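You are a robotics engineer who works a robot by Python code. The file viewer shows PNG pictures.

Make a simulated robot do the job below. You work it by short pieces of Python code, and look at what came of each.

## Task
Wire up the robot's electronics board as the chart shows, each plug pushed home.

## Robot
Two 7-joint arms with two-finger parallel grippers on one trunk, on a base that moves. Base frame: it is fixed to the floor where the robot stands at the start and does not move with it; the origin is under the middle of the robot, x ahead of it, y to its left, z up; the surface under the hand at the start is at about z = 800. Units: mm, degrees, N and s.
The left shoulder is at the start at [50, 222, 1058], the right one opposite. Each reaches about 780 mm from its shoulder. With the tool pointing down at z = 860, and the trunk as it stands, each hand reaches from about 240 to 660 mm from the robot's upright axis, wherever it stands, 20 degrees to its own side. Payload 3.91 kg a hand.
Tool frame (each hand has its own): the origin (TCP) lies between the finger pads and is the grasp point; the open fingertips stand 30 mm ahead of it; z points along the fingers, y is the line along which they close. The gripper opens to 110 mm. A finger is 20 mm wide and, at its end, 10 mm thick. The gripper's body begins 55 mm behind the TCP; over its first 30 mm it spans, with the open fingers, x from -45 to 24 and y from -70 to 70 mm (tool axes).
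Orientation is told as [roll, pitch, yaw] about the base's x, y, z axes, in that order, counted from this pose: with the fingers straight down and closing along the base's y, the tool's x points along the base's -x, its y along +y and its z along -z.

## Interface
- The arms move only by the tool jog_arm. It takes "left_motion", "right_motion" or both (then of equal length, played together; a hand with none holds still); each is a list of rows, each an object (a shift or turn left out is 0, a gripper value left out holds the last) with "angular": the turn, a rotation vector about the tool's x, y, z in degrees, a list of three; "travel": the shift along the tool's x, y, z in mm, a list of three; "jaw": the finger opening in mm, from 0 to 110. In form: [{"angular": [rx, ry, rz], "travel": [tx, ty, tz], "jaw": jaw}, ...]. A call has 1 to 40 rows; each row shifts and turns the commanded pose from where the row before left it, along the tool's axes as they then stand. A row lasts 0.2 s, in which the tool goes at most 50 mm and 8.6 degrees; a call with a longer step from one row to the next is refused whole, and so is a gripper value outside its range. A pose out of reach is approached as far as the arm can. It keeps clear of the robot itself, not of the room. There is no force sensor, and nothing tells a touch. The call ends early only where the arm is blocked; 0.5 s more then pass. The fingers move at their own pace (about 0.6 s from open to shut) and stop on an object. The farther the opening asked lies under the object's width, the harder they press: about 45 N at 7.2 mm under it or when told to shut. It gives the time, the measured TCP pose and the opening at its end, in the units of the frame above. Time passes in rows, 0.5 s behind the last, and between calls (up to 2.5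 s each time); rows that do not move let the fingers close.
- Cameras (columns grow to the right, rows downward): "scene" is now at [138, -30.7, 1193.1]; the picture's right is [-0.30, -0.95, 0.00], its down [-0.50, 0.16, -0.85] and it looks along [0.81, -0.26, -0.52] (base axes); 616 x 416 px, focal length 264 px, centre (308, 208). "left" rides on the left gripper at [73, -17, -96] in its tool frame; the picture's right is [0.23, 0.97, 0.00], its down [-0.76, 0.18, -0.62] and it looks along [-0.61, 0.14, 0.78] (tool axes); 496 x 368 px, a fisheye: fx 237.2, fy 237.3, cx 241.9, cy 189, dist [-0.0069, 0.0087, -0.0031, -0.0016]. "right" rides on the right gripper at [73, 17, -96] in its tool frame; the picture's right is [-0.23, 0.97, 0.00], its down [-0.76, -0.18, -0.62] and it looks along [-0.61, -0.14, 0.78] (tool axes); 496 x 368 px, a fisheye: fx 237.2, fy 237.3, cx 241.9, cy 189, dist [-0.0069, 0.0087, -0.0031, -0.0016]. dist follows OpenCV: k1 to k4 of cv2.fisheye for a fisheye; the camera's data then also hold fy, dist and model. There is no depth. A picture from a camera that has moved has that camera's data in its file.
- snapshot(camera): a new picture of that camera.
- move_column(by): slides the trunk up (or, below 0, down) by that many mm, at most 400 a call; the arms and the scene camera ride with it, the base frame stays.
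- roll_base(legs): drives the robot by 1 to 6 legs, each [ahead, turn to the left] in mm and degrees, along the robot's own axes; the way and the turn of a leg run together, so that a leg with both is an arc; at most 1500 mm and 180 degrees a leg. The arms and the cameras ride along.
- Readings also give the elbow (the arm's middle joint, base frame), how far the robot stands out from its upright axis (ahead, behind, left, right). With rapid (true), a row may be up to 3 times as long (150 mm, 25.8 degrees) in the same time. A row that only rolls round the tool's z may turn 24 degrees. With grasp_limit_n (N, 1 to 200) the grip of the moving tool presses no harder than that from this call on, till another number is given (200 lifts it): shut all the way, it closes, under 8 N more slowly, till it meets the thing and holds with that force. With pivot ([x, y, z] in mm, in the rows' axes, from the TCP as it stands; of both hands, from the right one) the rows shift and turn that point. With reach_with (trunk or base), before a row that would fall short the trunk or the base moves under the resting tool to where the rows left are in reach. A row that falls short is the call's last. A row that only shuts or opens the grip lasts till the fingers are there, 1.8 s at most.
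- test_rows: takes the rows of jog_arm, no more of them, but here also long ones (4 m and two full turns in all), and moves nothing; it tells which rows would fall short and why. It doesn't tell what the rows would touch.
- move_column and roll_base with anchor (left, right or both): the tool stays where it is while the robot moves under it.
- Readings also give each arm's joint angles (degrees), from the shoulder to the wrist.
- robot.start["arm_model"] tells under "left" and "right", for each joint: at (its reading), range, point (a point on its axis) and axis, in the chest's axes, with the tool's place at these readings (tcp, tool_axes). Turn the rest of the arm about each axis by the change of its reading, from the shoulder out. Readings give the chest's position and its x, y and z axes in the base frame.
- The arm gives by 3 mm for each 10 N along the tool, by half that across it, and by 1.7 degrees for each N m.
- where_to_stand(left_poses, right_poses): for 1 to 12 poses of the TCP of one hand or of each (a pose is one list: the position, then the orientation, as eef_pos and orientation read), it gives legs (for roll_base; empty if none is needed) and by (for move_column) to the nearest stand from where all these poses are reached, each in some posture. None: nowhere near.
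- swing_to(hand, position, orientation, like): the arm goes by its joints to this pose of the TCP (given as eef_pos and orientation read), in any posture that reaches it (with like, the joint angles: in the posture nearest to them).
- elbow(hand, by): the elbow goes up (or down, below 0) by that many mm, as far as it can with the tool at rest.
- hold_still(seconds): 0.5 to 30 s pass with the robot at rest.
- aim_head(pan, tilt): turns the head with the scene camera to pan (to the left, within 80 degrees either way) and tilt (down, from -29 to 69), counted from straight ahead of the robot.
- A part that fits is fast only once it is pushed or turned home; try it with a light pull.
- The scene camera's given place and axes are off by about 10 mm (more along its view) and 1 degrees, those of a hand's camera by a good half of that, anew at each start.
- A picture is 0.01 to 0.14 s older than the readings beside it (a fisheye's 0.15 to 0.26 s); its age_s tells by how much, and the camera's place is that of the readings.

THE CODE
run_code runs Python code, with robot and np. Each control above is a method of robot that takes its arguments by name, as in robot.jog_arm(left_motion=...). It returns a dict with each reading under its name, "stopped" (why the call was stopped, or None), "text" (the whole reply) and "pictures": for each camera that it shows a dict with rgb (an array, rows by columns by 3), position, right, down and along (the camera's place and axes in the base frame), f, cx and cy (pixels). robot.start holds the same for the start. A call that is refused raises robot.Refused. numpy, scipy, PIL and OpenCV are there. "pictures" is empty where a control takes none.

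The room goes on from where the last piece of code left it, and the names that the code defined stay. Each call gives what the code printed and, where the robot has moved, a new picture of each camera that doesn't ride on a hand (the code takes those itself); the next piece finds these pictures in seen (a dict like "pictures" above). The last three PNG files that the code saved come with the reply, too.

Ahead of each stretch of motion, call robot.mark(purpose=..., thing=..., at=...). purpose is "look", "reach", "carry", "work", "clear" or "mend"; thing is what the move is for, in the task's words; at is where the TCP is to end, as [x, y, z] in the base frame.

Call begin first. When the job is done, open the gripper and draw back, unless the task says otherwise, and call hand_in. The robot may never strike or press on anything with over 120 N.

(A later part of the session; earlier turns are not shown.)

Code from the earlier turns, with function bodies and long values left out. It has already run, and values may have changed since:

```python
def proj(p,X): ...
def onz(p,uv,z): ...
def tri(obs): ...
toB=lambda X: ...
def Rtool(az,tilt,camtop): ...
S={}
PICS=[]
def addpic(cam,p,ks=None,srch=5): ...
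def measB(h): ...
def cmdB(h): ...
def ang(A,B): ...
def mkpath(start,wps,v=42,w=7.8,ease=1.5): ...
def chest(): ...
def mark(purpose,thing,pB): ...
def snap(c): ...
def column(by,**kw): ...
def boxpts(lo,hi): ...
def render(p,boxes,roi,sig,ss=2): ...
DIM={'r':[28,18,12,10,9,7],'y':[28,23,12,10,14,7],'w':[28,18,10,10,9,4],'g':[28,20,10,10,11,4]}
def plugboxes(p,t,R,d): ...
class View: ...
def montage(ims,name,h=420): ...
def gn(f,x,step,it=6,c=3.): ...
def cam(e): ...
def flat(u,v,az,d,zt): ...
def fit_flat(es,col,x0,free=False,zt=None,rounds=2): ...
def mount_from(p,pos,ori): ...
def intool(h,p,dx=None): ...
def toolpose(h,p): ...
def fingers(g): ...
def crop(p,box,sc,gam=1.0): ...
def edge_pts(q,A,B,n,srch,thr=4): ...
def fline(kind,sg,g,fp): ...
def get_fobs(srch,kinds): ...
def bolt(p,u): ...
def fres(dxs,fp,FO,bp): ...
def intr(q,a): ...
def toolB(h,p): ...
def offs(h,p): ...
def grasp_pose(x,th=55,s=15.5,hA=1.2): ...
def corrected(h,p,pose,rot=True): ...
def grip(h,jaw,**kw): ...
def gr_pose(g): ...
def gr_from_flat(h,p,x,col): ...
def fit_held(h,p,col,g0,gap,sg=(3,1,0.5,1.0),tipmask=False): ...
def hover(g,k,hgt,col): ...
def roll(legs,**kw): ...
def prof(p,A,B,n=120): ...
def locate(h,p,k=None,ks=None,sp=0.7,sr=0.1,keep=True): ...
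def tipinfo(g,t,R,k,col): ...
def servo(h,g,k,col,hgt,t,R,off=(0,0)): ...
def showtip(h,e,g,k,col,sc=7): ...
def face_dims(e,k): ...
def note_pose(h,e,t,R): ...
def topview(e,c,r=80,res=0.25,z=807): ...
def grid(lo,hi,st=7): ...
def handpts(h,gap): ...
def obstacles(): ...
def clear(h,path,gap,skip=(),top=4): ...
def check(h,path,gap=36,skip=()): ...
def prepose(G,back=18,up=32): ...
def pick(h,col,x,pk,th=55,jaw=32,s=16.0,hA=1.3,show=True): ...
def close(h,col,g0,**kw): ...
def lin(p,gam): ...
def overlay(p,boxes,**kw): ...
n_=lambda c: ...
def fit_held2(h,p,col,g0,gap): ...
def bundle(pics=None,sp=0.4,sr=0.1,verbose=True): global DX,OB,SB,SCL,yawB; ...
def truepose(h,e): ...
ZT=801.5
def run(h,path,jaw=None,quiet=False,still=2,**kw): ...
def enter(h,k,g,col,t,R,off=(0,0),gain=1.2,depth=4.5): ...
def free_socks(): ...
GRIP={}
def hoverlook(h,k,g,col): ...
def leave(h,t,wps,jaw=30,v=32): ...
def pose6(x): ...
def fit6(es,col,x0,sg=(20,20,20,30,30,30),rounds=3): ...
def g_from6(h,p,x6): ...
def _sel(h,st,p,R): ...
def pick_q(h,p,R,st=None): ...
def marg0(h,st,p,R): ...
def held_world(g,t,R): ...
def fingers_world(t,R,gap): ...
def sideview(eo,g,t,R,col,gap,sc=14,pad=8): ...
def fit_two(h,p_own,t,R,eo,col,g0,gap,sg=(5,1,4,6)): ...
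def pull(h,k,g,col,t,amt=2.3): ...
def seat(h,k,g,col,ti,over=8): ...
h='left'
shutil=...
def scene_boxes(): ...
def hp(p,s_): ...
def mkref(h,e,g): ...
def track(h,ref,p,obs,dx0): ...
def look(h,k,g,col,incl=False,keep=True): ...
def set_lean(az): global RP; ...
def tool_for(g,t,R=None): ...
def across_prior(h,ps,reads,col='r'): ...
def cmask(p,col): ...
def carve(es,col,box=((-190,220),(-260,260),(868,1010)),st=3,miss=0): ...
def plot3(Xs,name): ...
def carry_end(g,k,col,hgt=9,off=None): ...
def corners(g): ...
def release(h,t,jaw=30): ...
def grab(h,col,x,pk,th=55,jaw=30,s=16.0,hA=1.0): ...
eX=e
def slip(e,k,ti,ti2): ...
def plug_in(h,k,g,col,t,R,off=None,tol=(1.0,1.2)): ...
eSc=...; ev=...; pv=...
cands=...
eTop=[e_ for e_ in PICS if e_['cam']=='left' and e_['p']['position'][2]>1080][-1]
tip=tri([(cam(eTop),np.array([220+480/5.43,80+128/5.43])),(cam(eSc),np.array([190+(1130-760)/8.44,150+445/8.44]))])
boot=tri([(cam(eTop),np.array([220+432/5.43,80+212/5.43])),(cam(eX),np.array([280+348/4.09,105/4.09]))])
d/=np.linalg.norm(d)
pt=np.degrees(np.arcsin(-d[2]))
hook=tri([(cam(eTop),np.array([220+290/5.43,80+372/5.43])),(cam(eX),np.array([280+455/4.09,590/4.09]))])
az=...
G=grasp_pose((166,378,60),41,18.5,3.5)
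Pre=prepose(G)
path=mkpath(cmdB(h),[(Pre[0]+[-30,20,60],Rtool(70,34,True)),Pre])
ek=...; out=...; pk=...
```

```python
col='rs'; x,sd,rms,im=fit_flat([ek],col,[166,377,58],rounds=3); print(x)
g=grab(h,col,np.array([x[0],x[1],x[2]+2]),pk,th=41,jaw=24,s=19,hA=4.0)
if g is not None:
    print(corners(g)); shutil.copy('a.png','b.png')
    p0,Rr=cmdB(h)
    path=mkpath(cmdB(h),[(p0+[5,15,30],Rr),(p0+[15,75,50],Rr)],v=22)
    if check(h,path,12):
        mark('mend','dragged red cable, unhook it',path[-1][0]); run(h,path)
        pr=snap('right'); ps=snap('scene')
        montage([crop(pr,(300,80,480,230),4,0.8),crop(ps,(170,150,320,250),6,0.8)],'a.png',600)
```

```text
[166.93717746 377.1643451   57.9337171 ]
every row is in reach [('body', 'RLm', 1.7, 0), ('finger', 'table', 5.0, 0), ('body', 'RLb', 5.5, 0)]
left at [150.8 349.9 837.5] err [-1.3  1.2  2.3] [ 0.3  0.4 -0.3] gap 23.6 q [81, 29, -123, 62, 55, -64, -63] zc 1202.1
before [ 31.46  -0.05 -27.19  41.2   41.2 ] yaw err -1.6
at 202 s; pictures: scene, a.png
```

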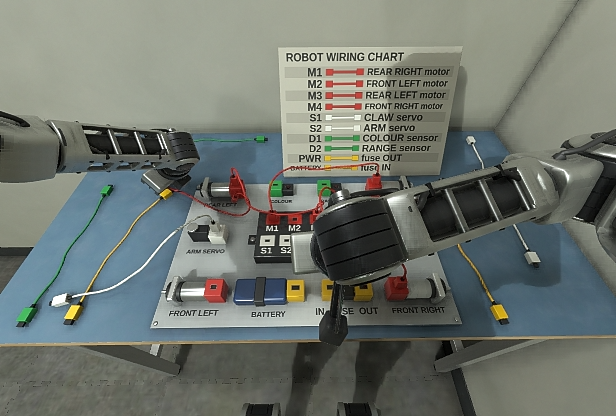

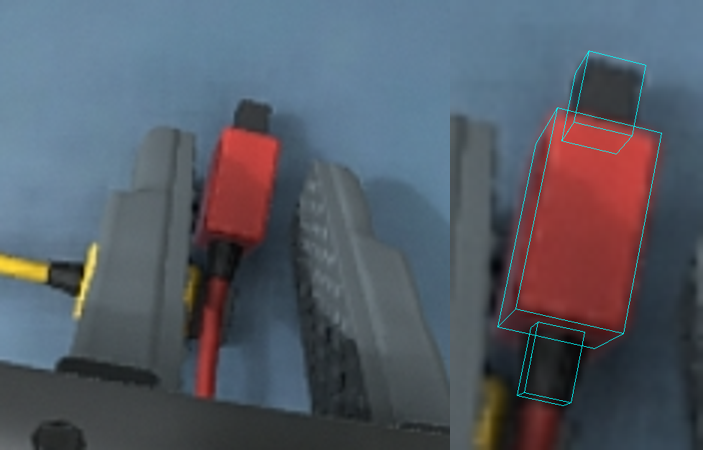

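```python
pg=snap(h); z1=measB(h)[0][2]; grip(h,0); pc=snap(h)
g0=np.array([31.5,0.2,across_prior(h,[pg,pc],[z1,measB(h)[0][2]],col),41.2,41.2]); g,im=fit_held2(h,pc,col,g0,S[h+'_finger_gap']); print(g.round(2),corners(g))
GRIP[h]=dict(g=g,col=col,pc=pc,pg=pg); montage([crop(pc,(190,110,290,220),4),im],'b.png',330)
p0,Rr=cmdB(h)
path=mkpath(cmdB(h),[(p0+[5,15,30],Rr),(p0+[15,75,50],Rr)],v=22)
if check(h,path,12) and S[h+'_finger_gap']>10:
    mark('mend','dragged red cable, unhook it',path[-1][0]); run(h,path)
    pr=snap('right'); ps=snap('scene')
    montage([crop(pr,(300,80,480,230),4,0.8),crop(ps,(170,150,320,250),6,0.8)],'a.png',600)
```

```text
gap 12.0 None
[ 32.2    0.56 -28.34  41.2   41.2 ] {'B': array([-4.9,  0.6, 12.4]), 'A': array([-20. ,   0.6,  -0.8]), 'Bt': array([-6. ,  0.6, 11.4])}
7 rows; margin 40 | every row is in reach | [('body', 'RLm', 9.5, 0), ('body', 'RLb', 10.9, 0), ('finger', 'table', 12.4, 0), ('wrist', 'RLb', 43.7, 0)]
left at [164.9 423.6 887.8] err [-2.2 -0.1  2.6] [ 0.2  0.5 -0.4] gap 12.0 q [86, 37, -122, 61, 58, -61, -74] zc 1203.8
at 205 s; pictures: scene, b.png, a.png
```

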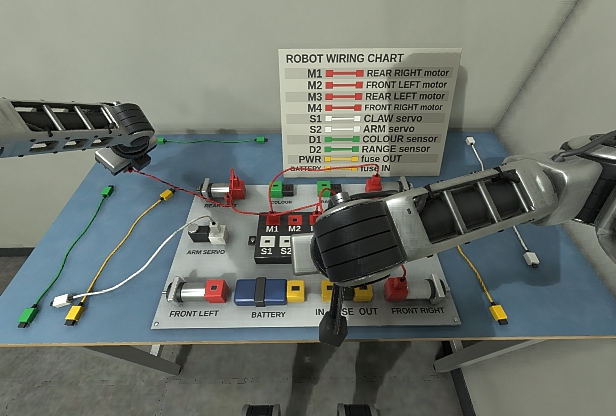

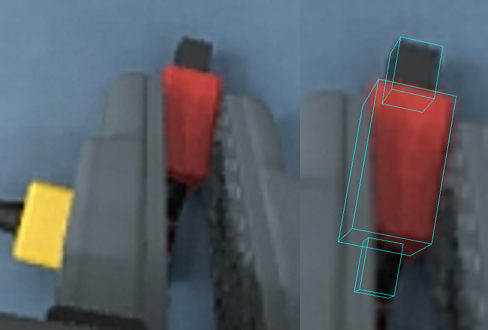

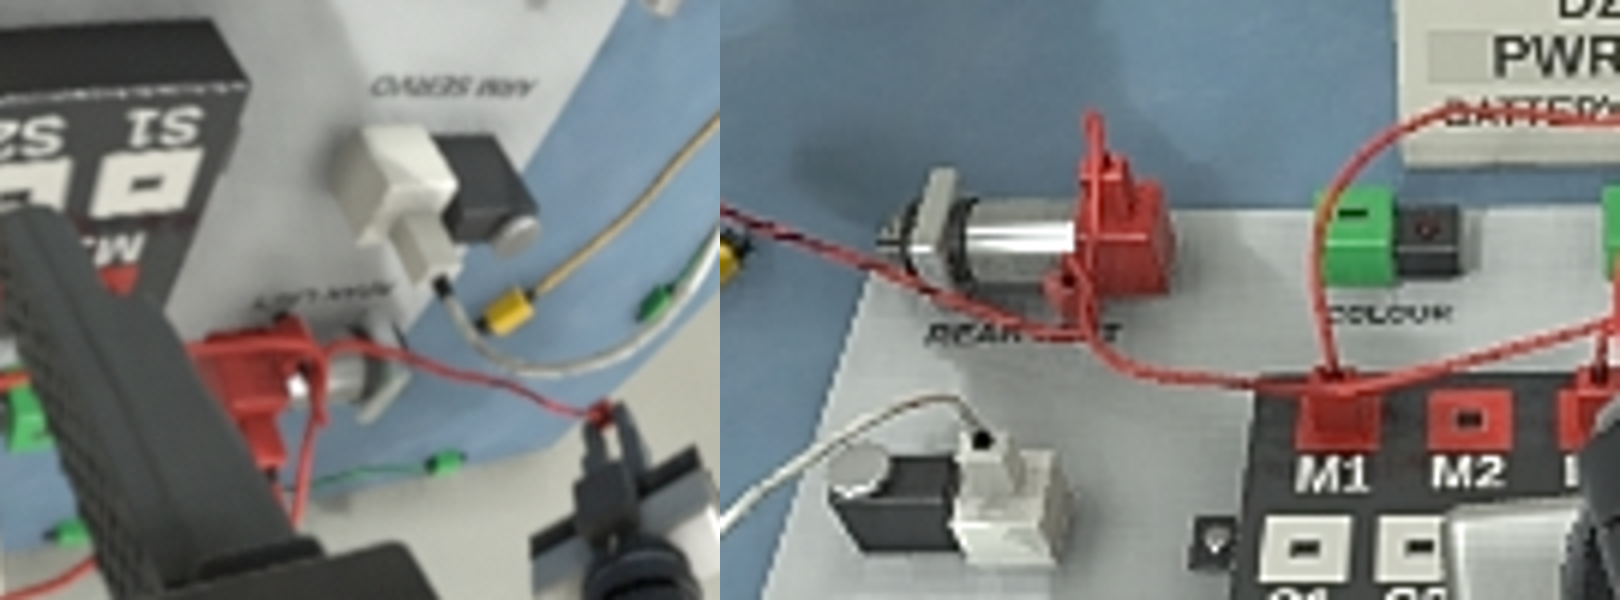

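```python
def watch():
    pr=snap('right'); ps=snap('scene')
    montage([crop(pr,(300,100,480,230),4,0.8),crop(ps,(170,155,350,240),6,0.8)],'a.png',480); return pr,ps
p0,Rr=cmdB(h); run(h,mkpath(cmdB(h),[(p0+[0,30,0],Rr)],v=12)); pr,ps=watch()
```

```text
left at [165.8 454.7 887.1] err [-1.3  1.   1.9] [ 0.2  0.4 -0.3] gap 12.0 q [85, 39, -122, 58, 58, -58, -78] zc 1203.8
at 206 s; pictures: scene, a.png
```

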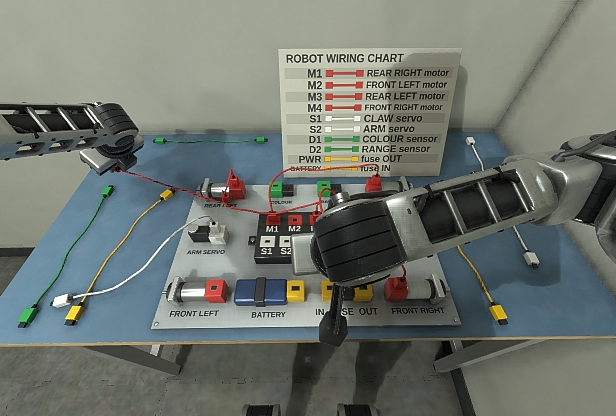

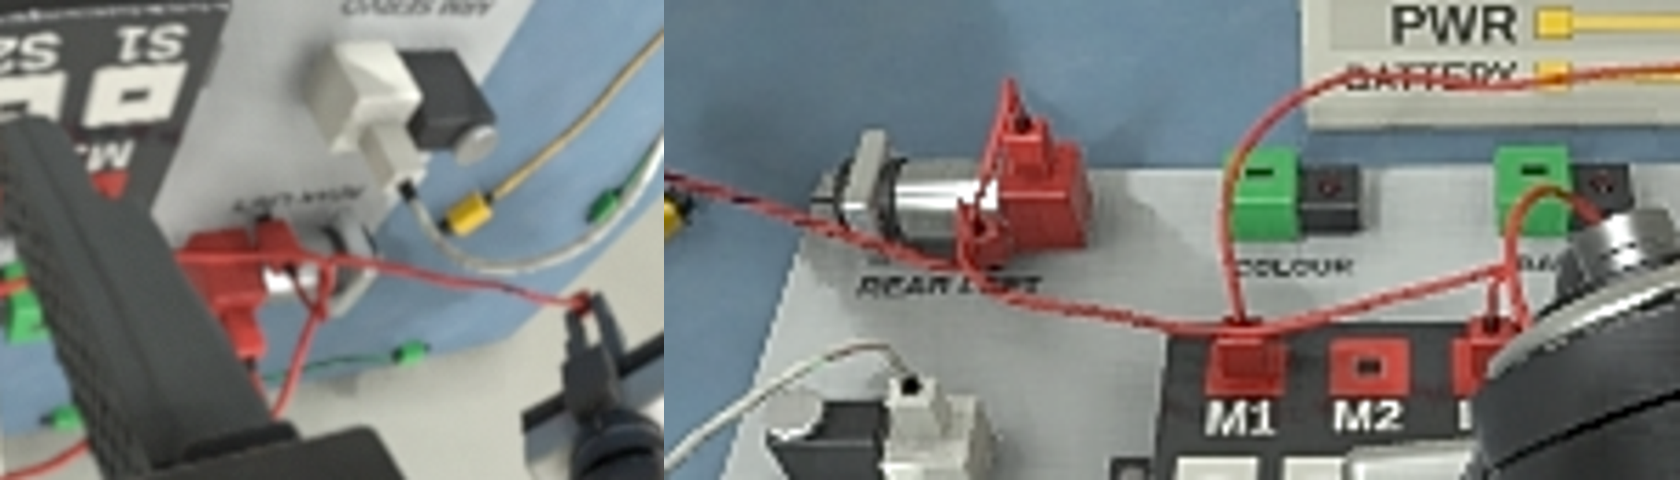

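```python
ims=[]
for i in range(2):
    p0,Rr=cmdB(h); run(h,[(p0+[0,7,-2],Rr)],still=2)
    pr=snap('right'); ps=snap('scene'); ims.append([crop(pr,(330,140,420,220),8,0.8),crop(ps,(205,160,335,230),9,0.8)])
montage(ims[0],'b.png',450); montage(ims[1],'a.png',450)
```

```text
left at [166.  461.7 885.1] err [-1.1  1.   1.9] [ 0.2  0.4 -0.3] gap 12.0 q [84, 39, -121, 56, 58, -57, -79] zc 1203.8
left at [165.5 468.1 882.8] err [-1.6  0.4  1.6] [ 0.2  0.4 -0.3] gap 12.0 q [84, 40, -121, 56, 58, -56, -80] zc 1203.8
at 208 s; pictures: scene, b.png, a.png
```

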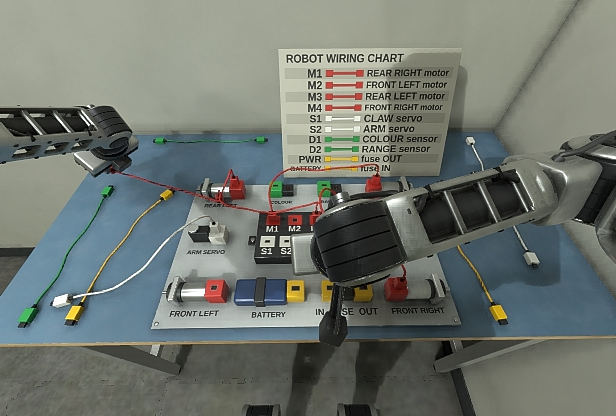

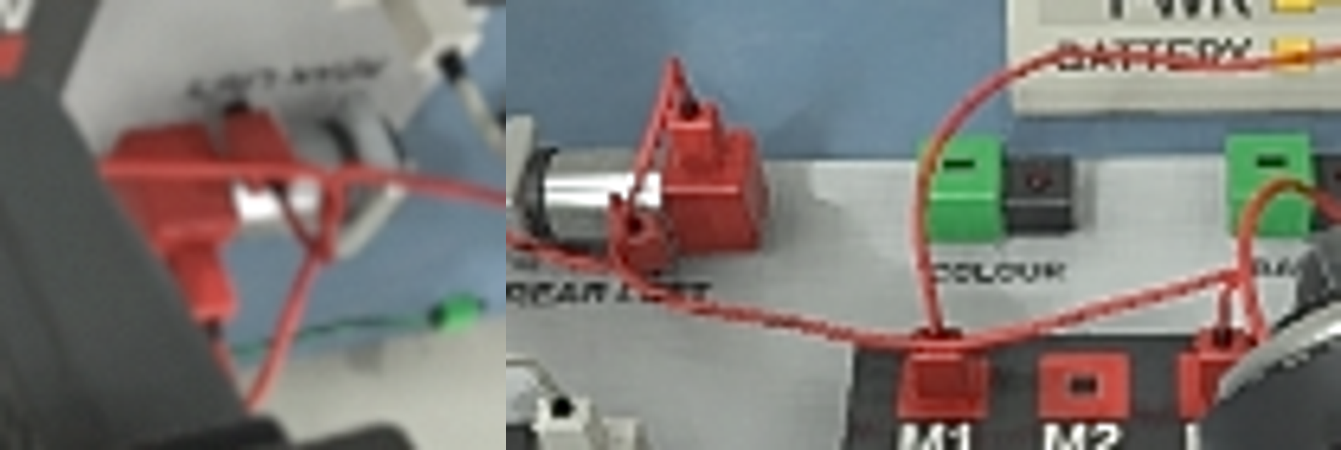

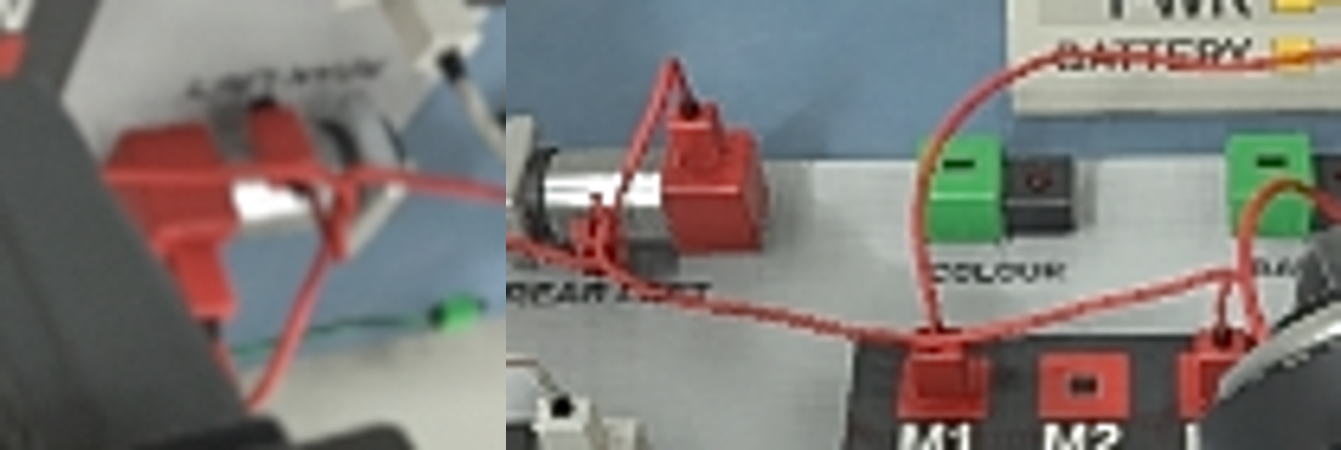

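```python
ims=[]
for i in range(5):
    p0,Rr=cmdB(h); run(h,[(p0+[0,5,-1],Rr)],still=0,quiet=True)
    lag=measB(h)[0]-cmdB(h)[0]; print(lag.round(1)); pr=snap('right'); ims.append(crop(pr,(345,145,415,205),8,0.8))
    if lag[1]<-1.3: break
montage(ims,'a.png',300); ps=snap('scene'); montage([crop(ps,(195,160,335,230),9,0.8)],'b.png',450)
```

```text
[-1.5  0.1  3.3]
[-0.8  1.   2.9]
[-0.8  0.9  0.5]
[-1.4  0.6  1.3]
[-0.9  1.3  3.6]
at 211 s; pictures: scene, a.png, b.png
```

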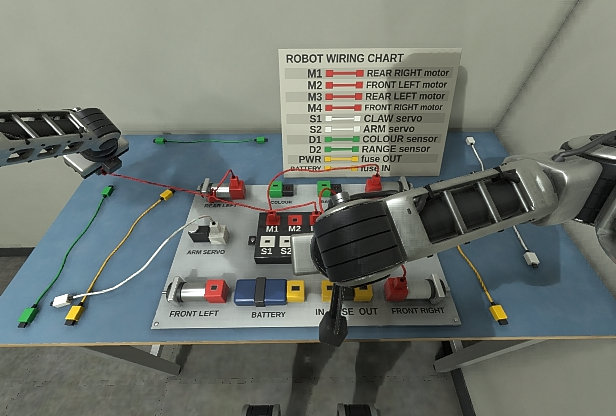

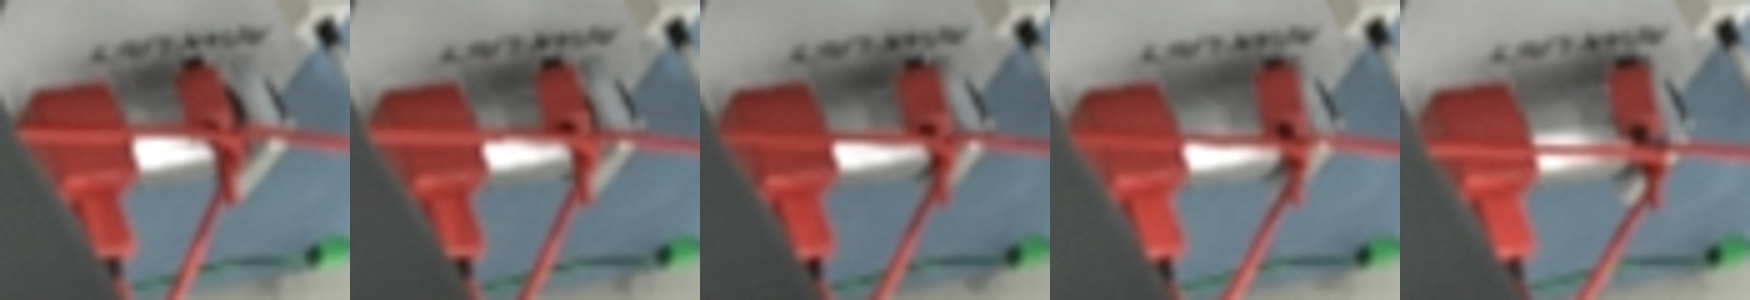

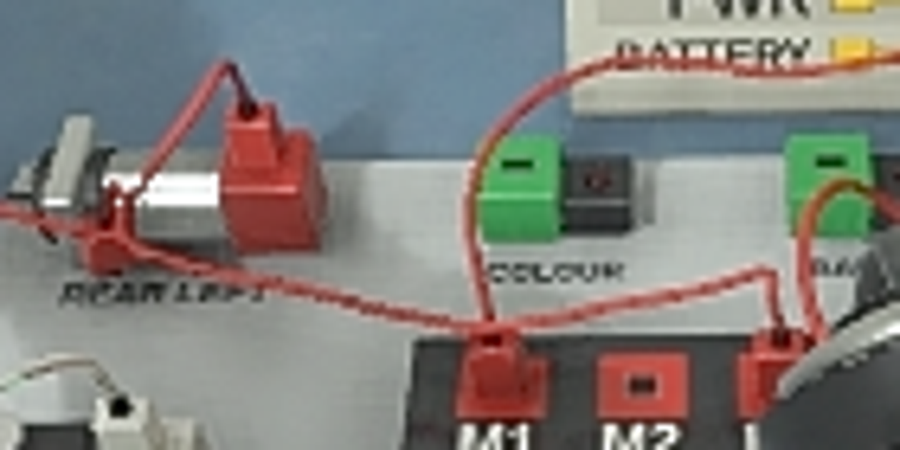

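```python
import inspect
es=snap('scene'); el=snap('left'); er=snap('right')
print(type(es), es.keys() if isinstance(es,dict) else None)
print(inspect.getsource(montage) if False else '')
from PIL import Image
def up(e,f=2):
    im=e['rgb']
    return np.array(Image.fromarray(im).resize((im.shape[1]*f,im.shape[0]*f),Image.LANCZOS))
Image.fromarray(up(es,2)).save('a_scene.png')
Image.fromarray(up(el,2)).save('a_left.png')
Image.fromarray(up(er,2)).save('a_right.png')
print(cmdB('left'),measB('left'),cmdB('right'))
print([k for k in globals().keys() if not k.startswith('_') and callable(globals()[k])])
```

```text
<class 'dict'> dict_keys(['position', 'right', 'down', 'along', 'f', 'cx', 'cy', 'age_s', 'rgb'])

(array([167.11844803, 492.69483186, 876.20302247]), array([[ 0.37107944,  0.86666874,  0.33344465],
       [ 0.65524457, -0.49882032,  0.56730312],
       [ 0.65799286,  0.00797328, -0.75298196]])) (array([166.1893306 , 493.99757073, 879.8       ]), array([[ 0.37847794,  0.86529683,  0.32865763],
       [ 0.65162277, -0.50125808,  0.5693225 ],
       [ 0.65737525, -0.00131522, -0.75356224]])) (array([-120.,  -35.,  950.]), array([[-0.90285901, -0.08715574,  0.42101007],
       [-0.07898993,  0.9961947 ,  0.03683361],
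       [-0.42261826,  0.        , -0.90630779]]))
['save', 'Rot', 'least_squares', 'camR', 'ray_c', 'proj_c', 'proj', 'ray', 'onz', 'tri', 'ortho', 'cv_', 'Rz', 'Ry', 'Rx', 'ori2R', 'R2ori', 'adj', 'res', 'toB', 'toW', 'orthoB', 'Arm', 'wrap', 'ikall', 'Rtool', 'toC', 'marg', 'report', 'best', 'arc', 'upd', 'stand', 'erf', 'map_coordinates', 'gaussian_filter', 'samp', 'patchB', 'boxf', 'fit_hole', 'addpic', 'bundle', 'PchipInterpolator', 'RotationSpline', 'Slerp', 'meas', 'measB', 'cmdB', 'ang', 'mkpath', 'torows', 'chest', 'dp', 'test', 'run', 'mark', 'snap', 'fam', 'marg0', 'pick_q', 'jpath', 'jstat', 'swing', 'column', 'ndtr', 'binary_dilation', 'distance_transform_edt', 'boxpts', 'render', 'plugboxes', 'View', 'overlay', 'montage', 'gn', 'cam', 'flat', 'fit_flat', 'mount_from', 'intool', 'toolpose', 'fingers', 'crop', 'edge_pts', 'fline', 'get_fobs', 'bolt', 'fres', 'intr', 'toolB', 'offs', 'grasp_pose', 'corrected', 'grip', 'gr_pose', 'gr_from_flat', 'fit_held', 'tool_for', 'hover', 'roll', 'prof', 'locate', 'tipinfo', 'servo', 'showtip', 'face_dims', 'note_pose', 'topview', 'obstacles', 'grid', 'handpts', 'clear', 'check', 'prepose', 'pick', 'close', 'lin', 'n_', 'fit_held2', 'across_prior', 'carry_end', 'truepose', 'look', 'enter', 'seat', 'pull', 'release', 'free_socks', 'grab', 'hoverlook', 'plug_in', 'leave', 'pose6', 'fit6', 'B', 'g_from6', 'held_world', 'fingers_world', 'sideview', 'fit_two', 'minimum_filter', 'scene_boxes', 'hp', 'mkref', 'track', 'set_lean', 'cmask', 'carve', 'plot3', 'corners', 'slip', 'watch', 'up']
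at 211 s; pictures: a_scene.png, a_left.png, a_right.png
```

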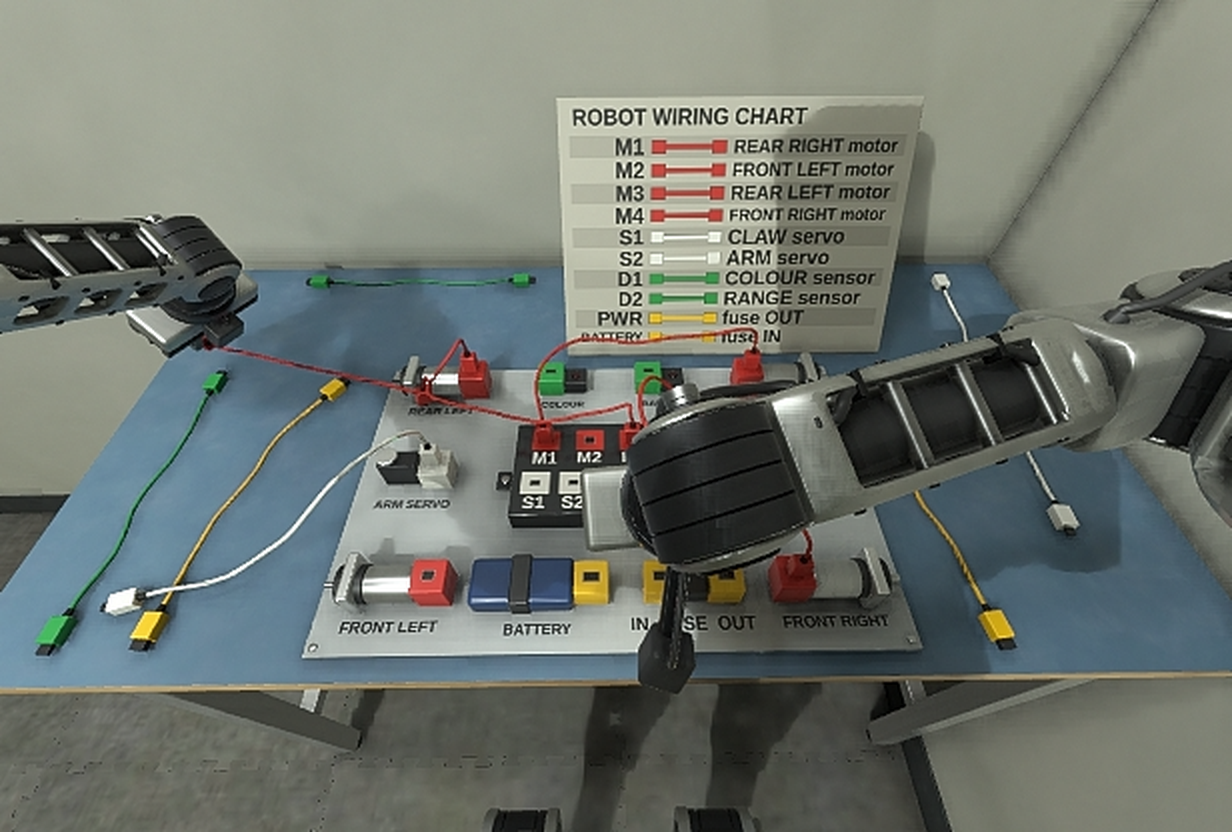

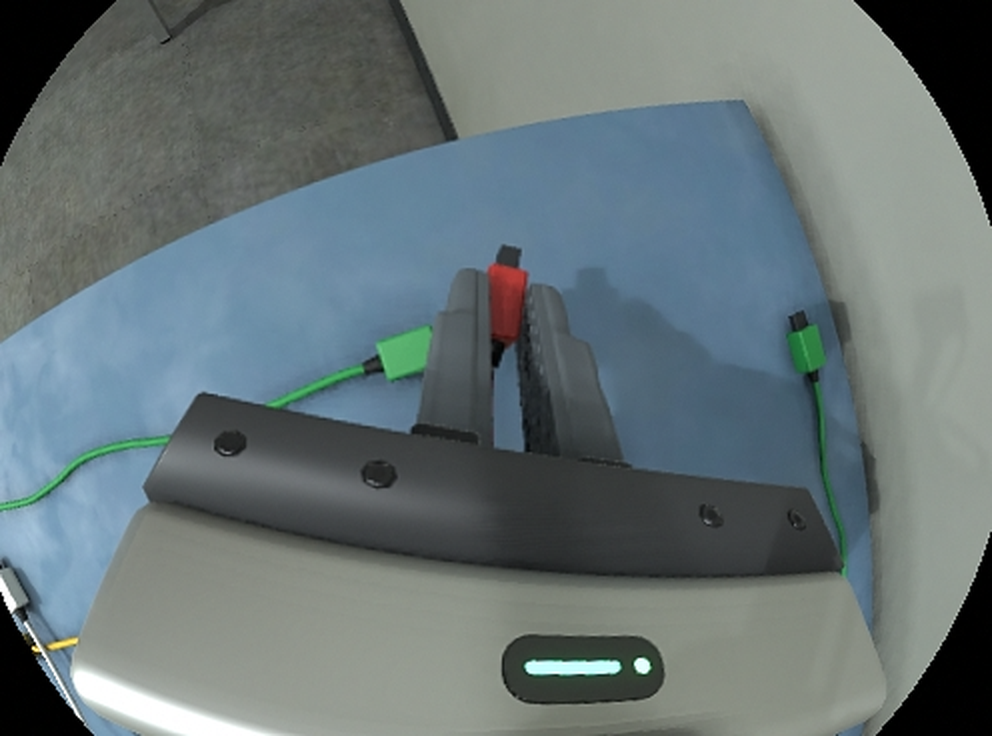

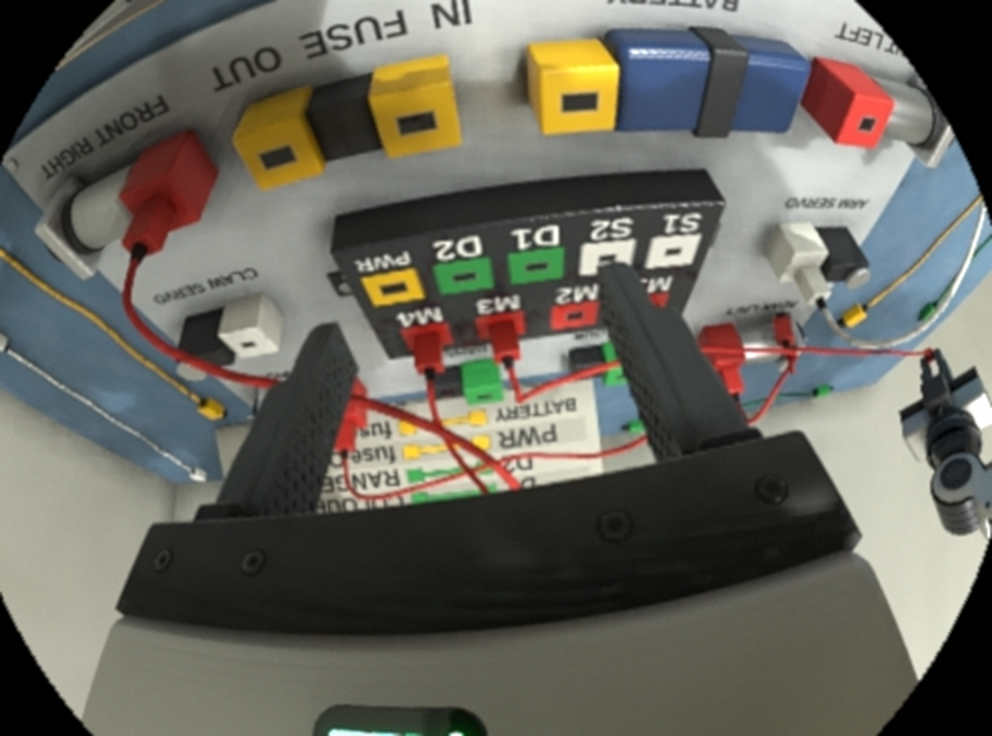

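```python
def zoom(e,x0,y0,x1,y1,f):
    im=e['rgb'][y0:y1,x0:x1]
    return np.array(Image.fromarray(im).resize((im.shape[1]*f,im.shape[0]*f),Image.BICUBIC))
# average several snapshots for less noise
def avg(c,n=6):
    L=[snap(c) for _ in range(n)]
    e=dict(L[-1]); e['rgb']=np.mean([l['rgb'].astype(float) for l in L],0).round().astype(np.uint8)
    return e
es=avg('scene'); er=avg('right')
Image.fromarray(zoom(es,180,160,280,225,12)).save('a_scene.png')
Image.fromarray(zoom(er,340,135,440,225,10)).save('a_right.png')
```

```text
at 211 s; pictures: a_scene.png, a_right.png
```

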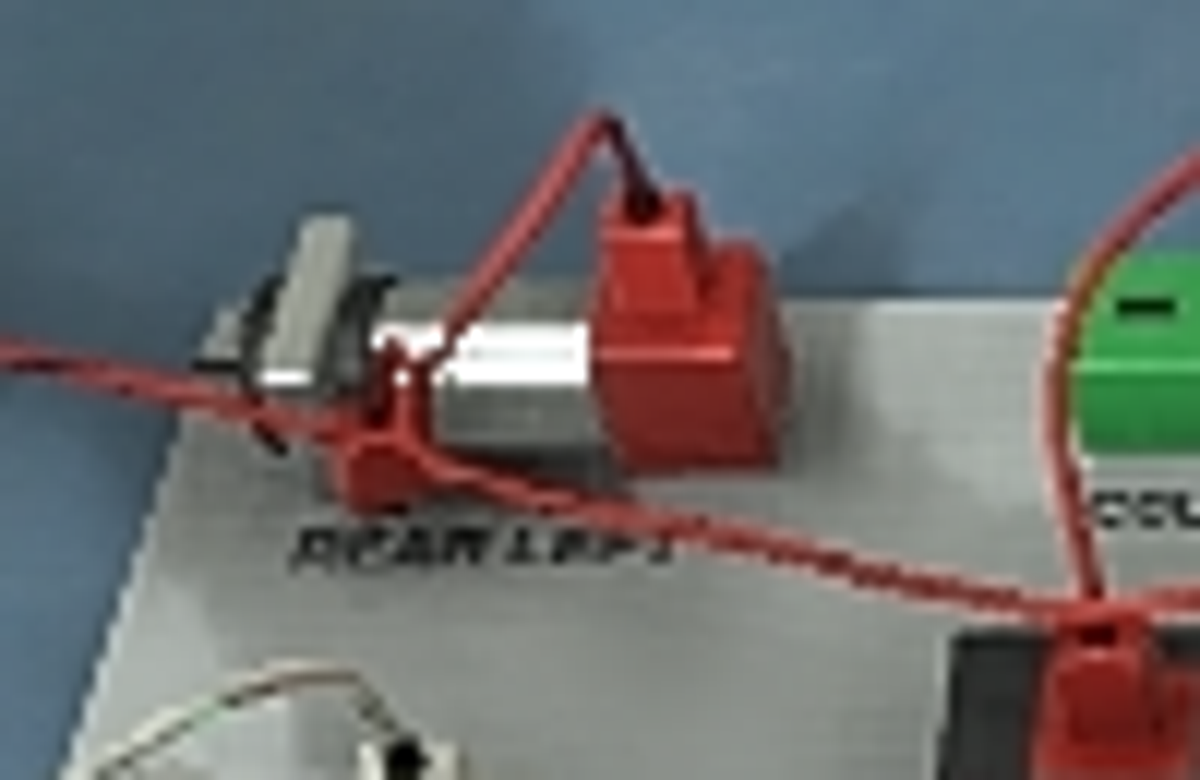

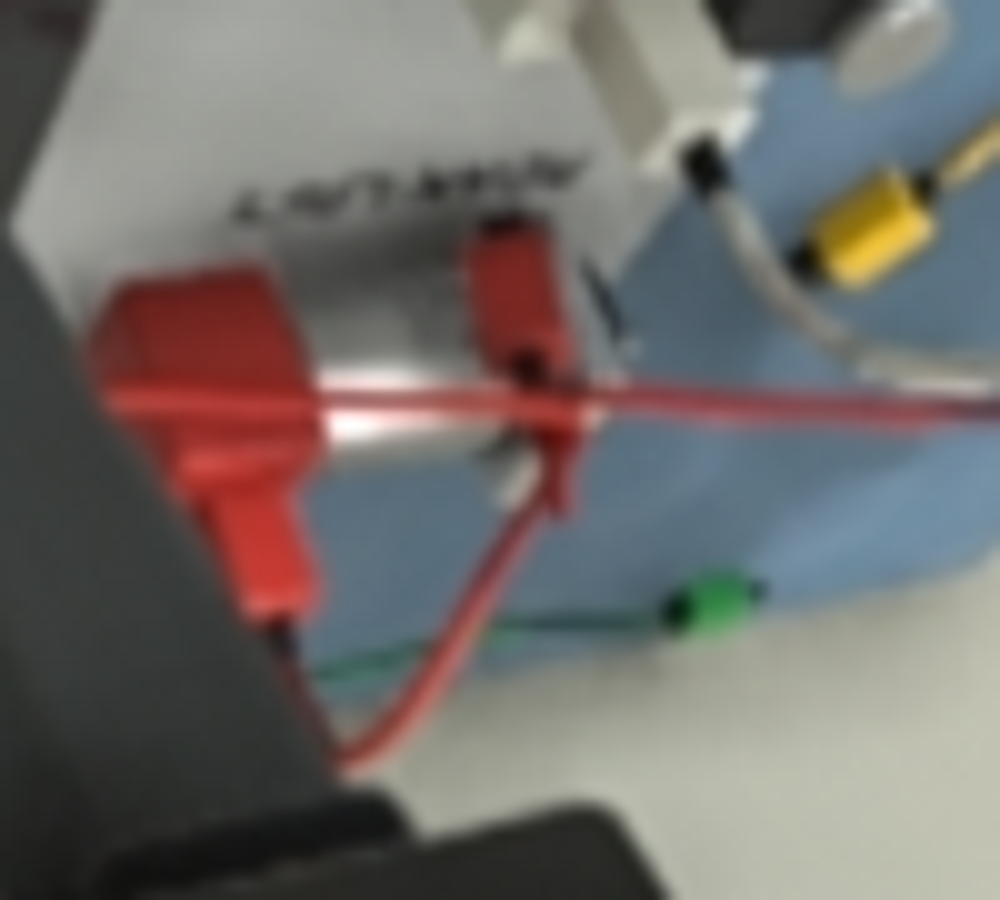

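```python
h='left'
def lag():
    return measB('left')[0]-cmdB('left')[0]
def views():
    es=snap('scene'); er=snap('right')
    return np.vstack([zoom(es,185,160,255,220,5), zoom(er,360,145,430,205,5)])
d=np.array([0.25,0.968,0.0])
lag0=lag(); print(lag0)
ims=[]
p,R=cmdB('left')
mark('mend','red cable for FRONT LEFT and M2',p+d*24)
for i in range(4):
    p,R=cmdB('left')
    run('left',mkpath((p,R),[(p+d*6,R)],v=6),quiet=True)
    l=lag(); print(i,(l-lag0).round(2), 'along pull',((l-lag0)@d).round(2))
    ims.append(views())
    if (l-lag0)@d<-1.8: break
Image.fromarray(np.hstack(ims)).save('m.png')
```

```text
[-0.92911744  1.30273887  3.59697753]
0 [ 1.85  0.18 -0.5 ] along pull 0.63
1 [ 0.74 -0.55 -0.9 ] along pull -0.35
2 [ 0.37 -0.98 -0.6 ] along pull -0.86
3 [ 1.25 -1.79 -0.4 ] along pull -1.42
at 216 s; pictures: scene, m.png
```

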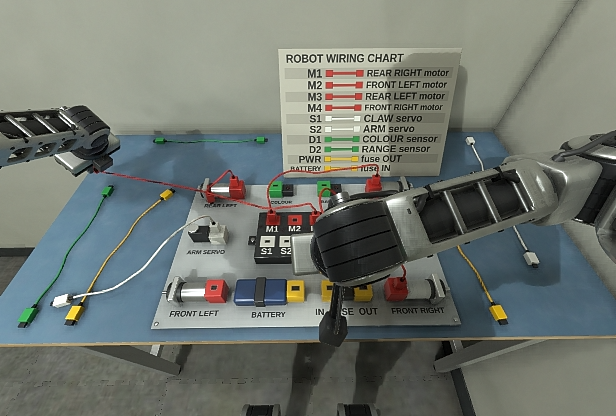

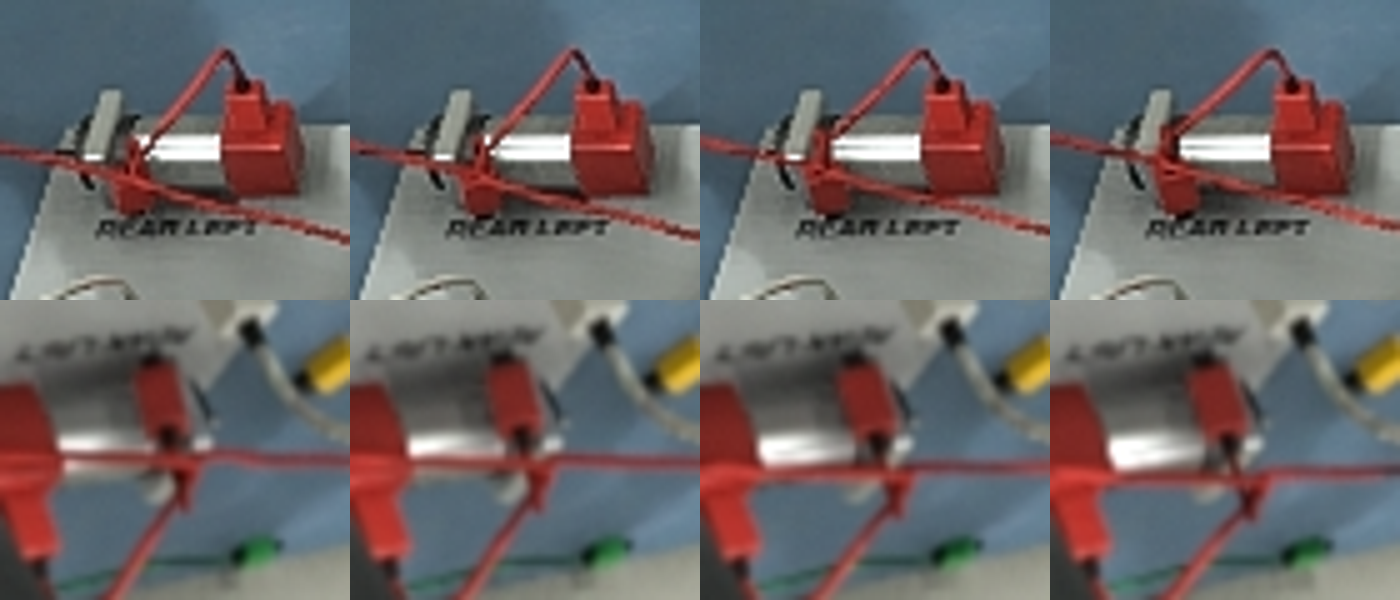

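```python
es=avg('scene',8); er=avg('right',8)
Image.fromarray(zoom(es,180,160,260,220,14)).save('a_scene.png')
Image.fromarray(zoom(er,360,145,430,215,14)).save('a_right.png')
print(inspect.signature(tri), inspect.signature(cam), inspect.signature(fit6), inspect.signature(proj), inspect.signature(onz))
print(lag(), cmdB('left')[0])
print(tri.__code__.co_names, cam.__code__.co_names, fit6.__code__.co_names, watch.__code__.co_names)
```

```text
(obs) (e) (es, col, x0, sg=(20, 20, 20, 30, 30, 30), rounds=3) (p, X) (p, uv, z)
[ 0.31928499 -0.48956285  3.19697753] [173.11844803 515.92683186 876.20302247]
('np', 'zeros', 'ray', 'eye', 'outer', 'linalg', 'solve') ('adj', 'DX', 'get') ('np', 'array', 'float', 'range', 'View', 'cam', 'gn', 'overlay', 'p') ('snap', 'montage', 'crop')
at 216 s; pictures: a_scene.png, a_right.png
```

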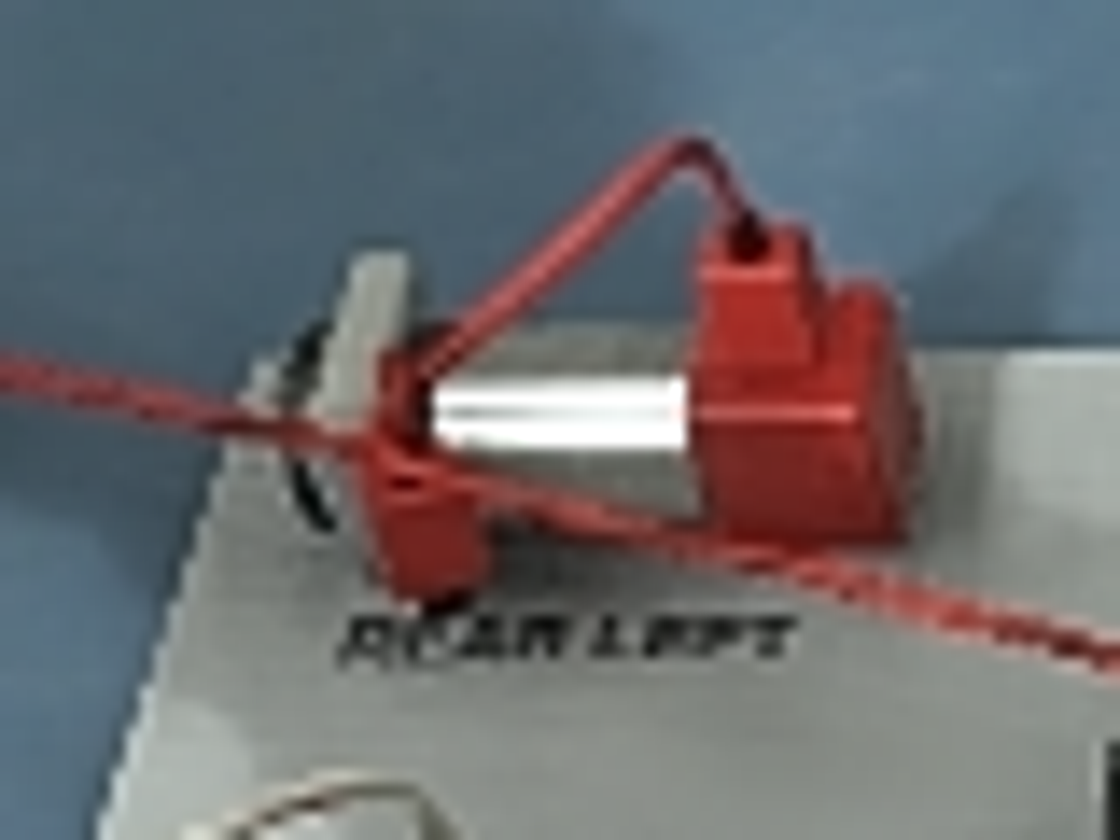

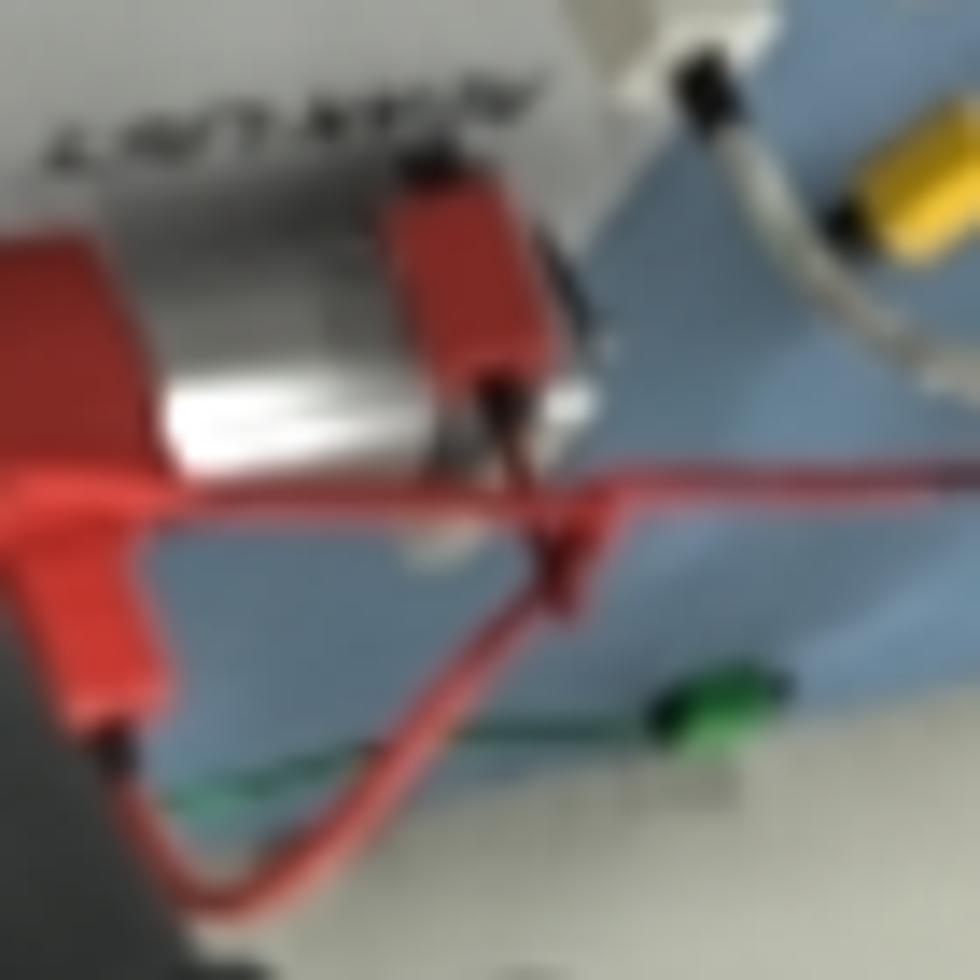

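```python
es0=snap('scene'); er0=snap('right')
print(type(es0), es0.keys())
def T2(a,b):
    pa=(a[0]/14+180-0.5,a[1]/14+160-0.5); pb=(b[0]/14+360-0.5,b[1]/14+145-0.5)
    return tri([(es0,pa),(er0,pb)])
try:
    for n,a,b in [('tip',(445,605),(425,160)),('boot',(410,480),(500,400)),('top',(390,355),(560,605)),('Hcorner',(385,440),(610,490)),('RLboot',(748,240),(115,750)),('RLkink',(695,145),(215,910))]:
        X=T2(a,b); 
        X=X[0] if isinstance(X,tuple) else X
        print(n,toB(X).round(1))
except Exception as ex:
    import traceback; traceback.print_exc()
```

```text
<class 'dict'> dict_keys(['position', 'right', 'down', 'along', 'f', 'cx', 'cy', 'age_s', 'rgb'])
tip [ 97.2 226.5 811.7]
boot [ 93.8 220.4 848.5]
top [ 94.3 216.2 876.9]
Hcorner [ 81.2 217.8 869.7]
RLboot [120.7 163.7 875.3]
RLkink [117.4 167.3 899. ]
at 216 s; pictures: none, as the robot has not moved
```

```python
ims=[]
p,R=cmdB('left')
mark('mend','red cable for FRONT LEFT and M2',p+d*20)
for i in range(4):
    p,R=cmdB('left')
    run('left',mkpath((p,R),[(p+d*5,R)],v=6),quiet=True)
    l=lag(); print(i,(l-lag0).round(2), 'along pull',((l-lag0)@d).round(2))
    ims.append(views())
    if (l-lag0)@d<-3.2: break
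Image.fromarray(np.hstack(ims)).save('m.png')
el=snap('left'); Image.fromarray(zoom(el,190,100,320,230,6)).save('a_left.png')
```

```text
0 [ 0.46 -1.43 -0.3 ] along pull -1.27
1 [ 0.69 -2.56  0.4 ] along pull -2.3
2 [ 0.54 -0.36 -1.2 ] along pull -0.22
3 [ 0.85 -2.19 -2.  ] along pull -1.91
at 221 s; pictures: scene, m.png, a_left.png
```

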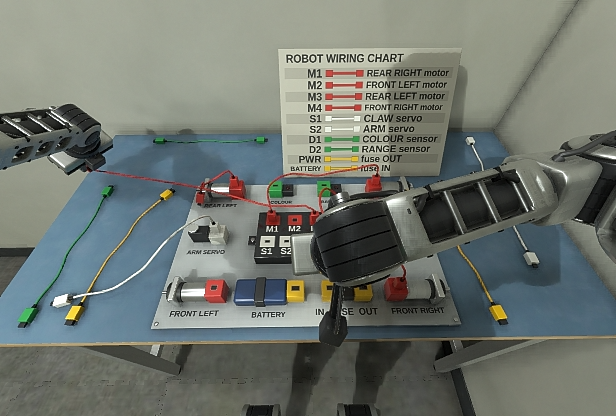

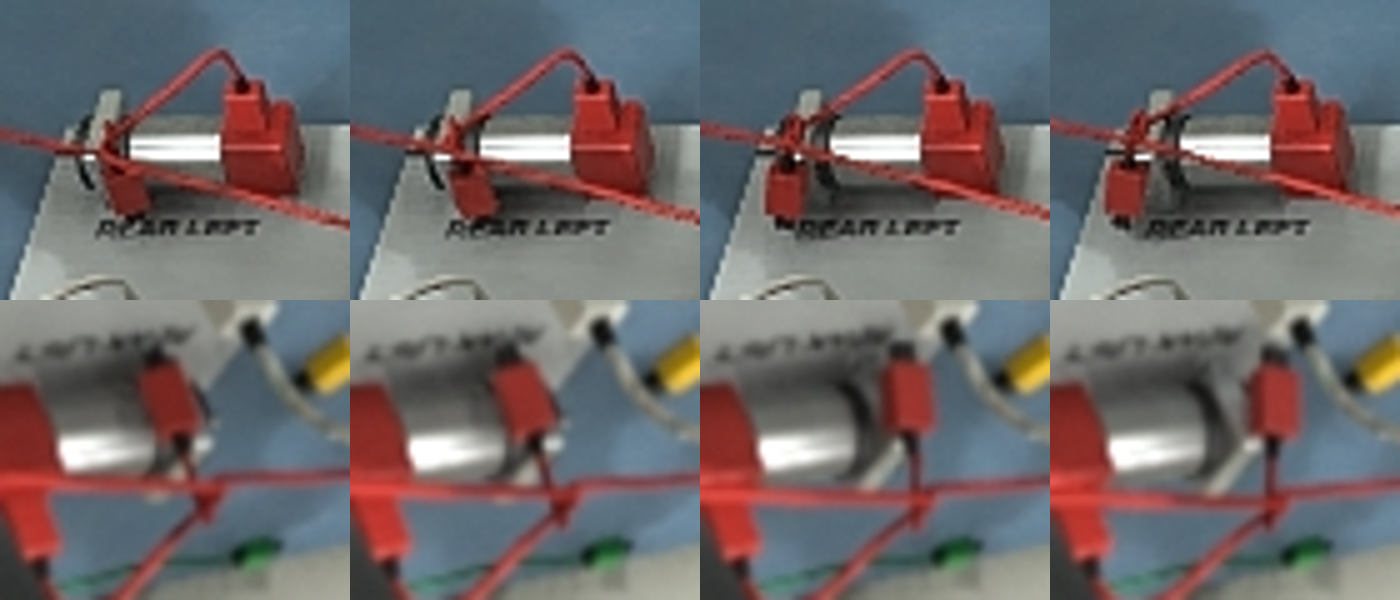

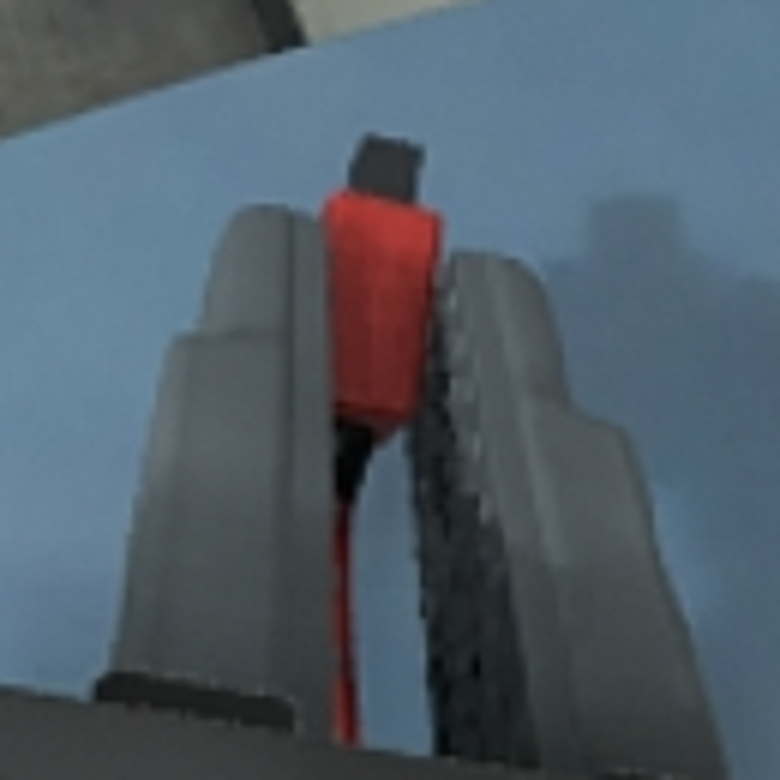

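```python
def views():
    es=snap('scene'); er=snap('right')
    return np.vstack([zoom(es,175,155,245,215,5), zoom(er,365,145,435,205,5)])
ims=[]
p,R=cmdB('left')
mark('mend','red cable for FRONT LEFT and M2',p+d*20)
for i in range(4):
    p,R=cmdB('left')
    run('left',mkpath((p,R),[(p+d*5,R)],v=6),quiet=True)
    l=lag(); print(i,(l-lag0).round(2), 'along pull',((l-lag0)@d).round(2))
    ims.append(views())
    if (l-lag0)@d<-3.3: break
Image.fromarray(np.hstack(ims)).save('m.png')
es=avg('scene',4); Image.fromarray(zoom(es,170,150,350,240,7)).save('a_scene.png')
```

```text
0 [ 1.34 -2.73 -2.2 ] along pull -2.3
1 [ 0.76 -0.86 -0.5 ] along pull -0.64
2 [ 0.27 -1.24 -0.5 ] along pull -1.14
3 [ 1.09 -2.62 -0.8 ] along pull -2.27
at 227 s; pictures: scene, m.png, a_scene.png
```

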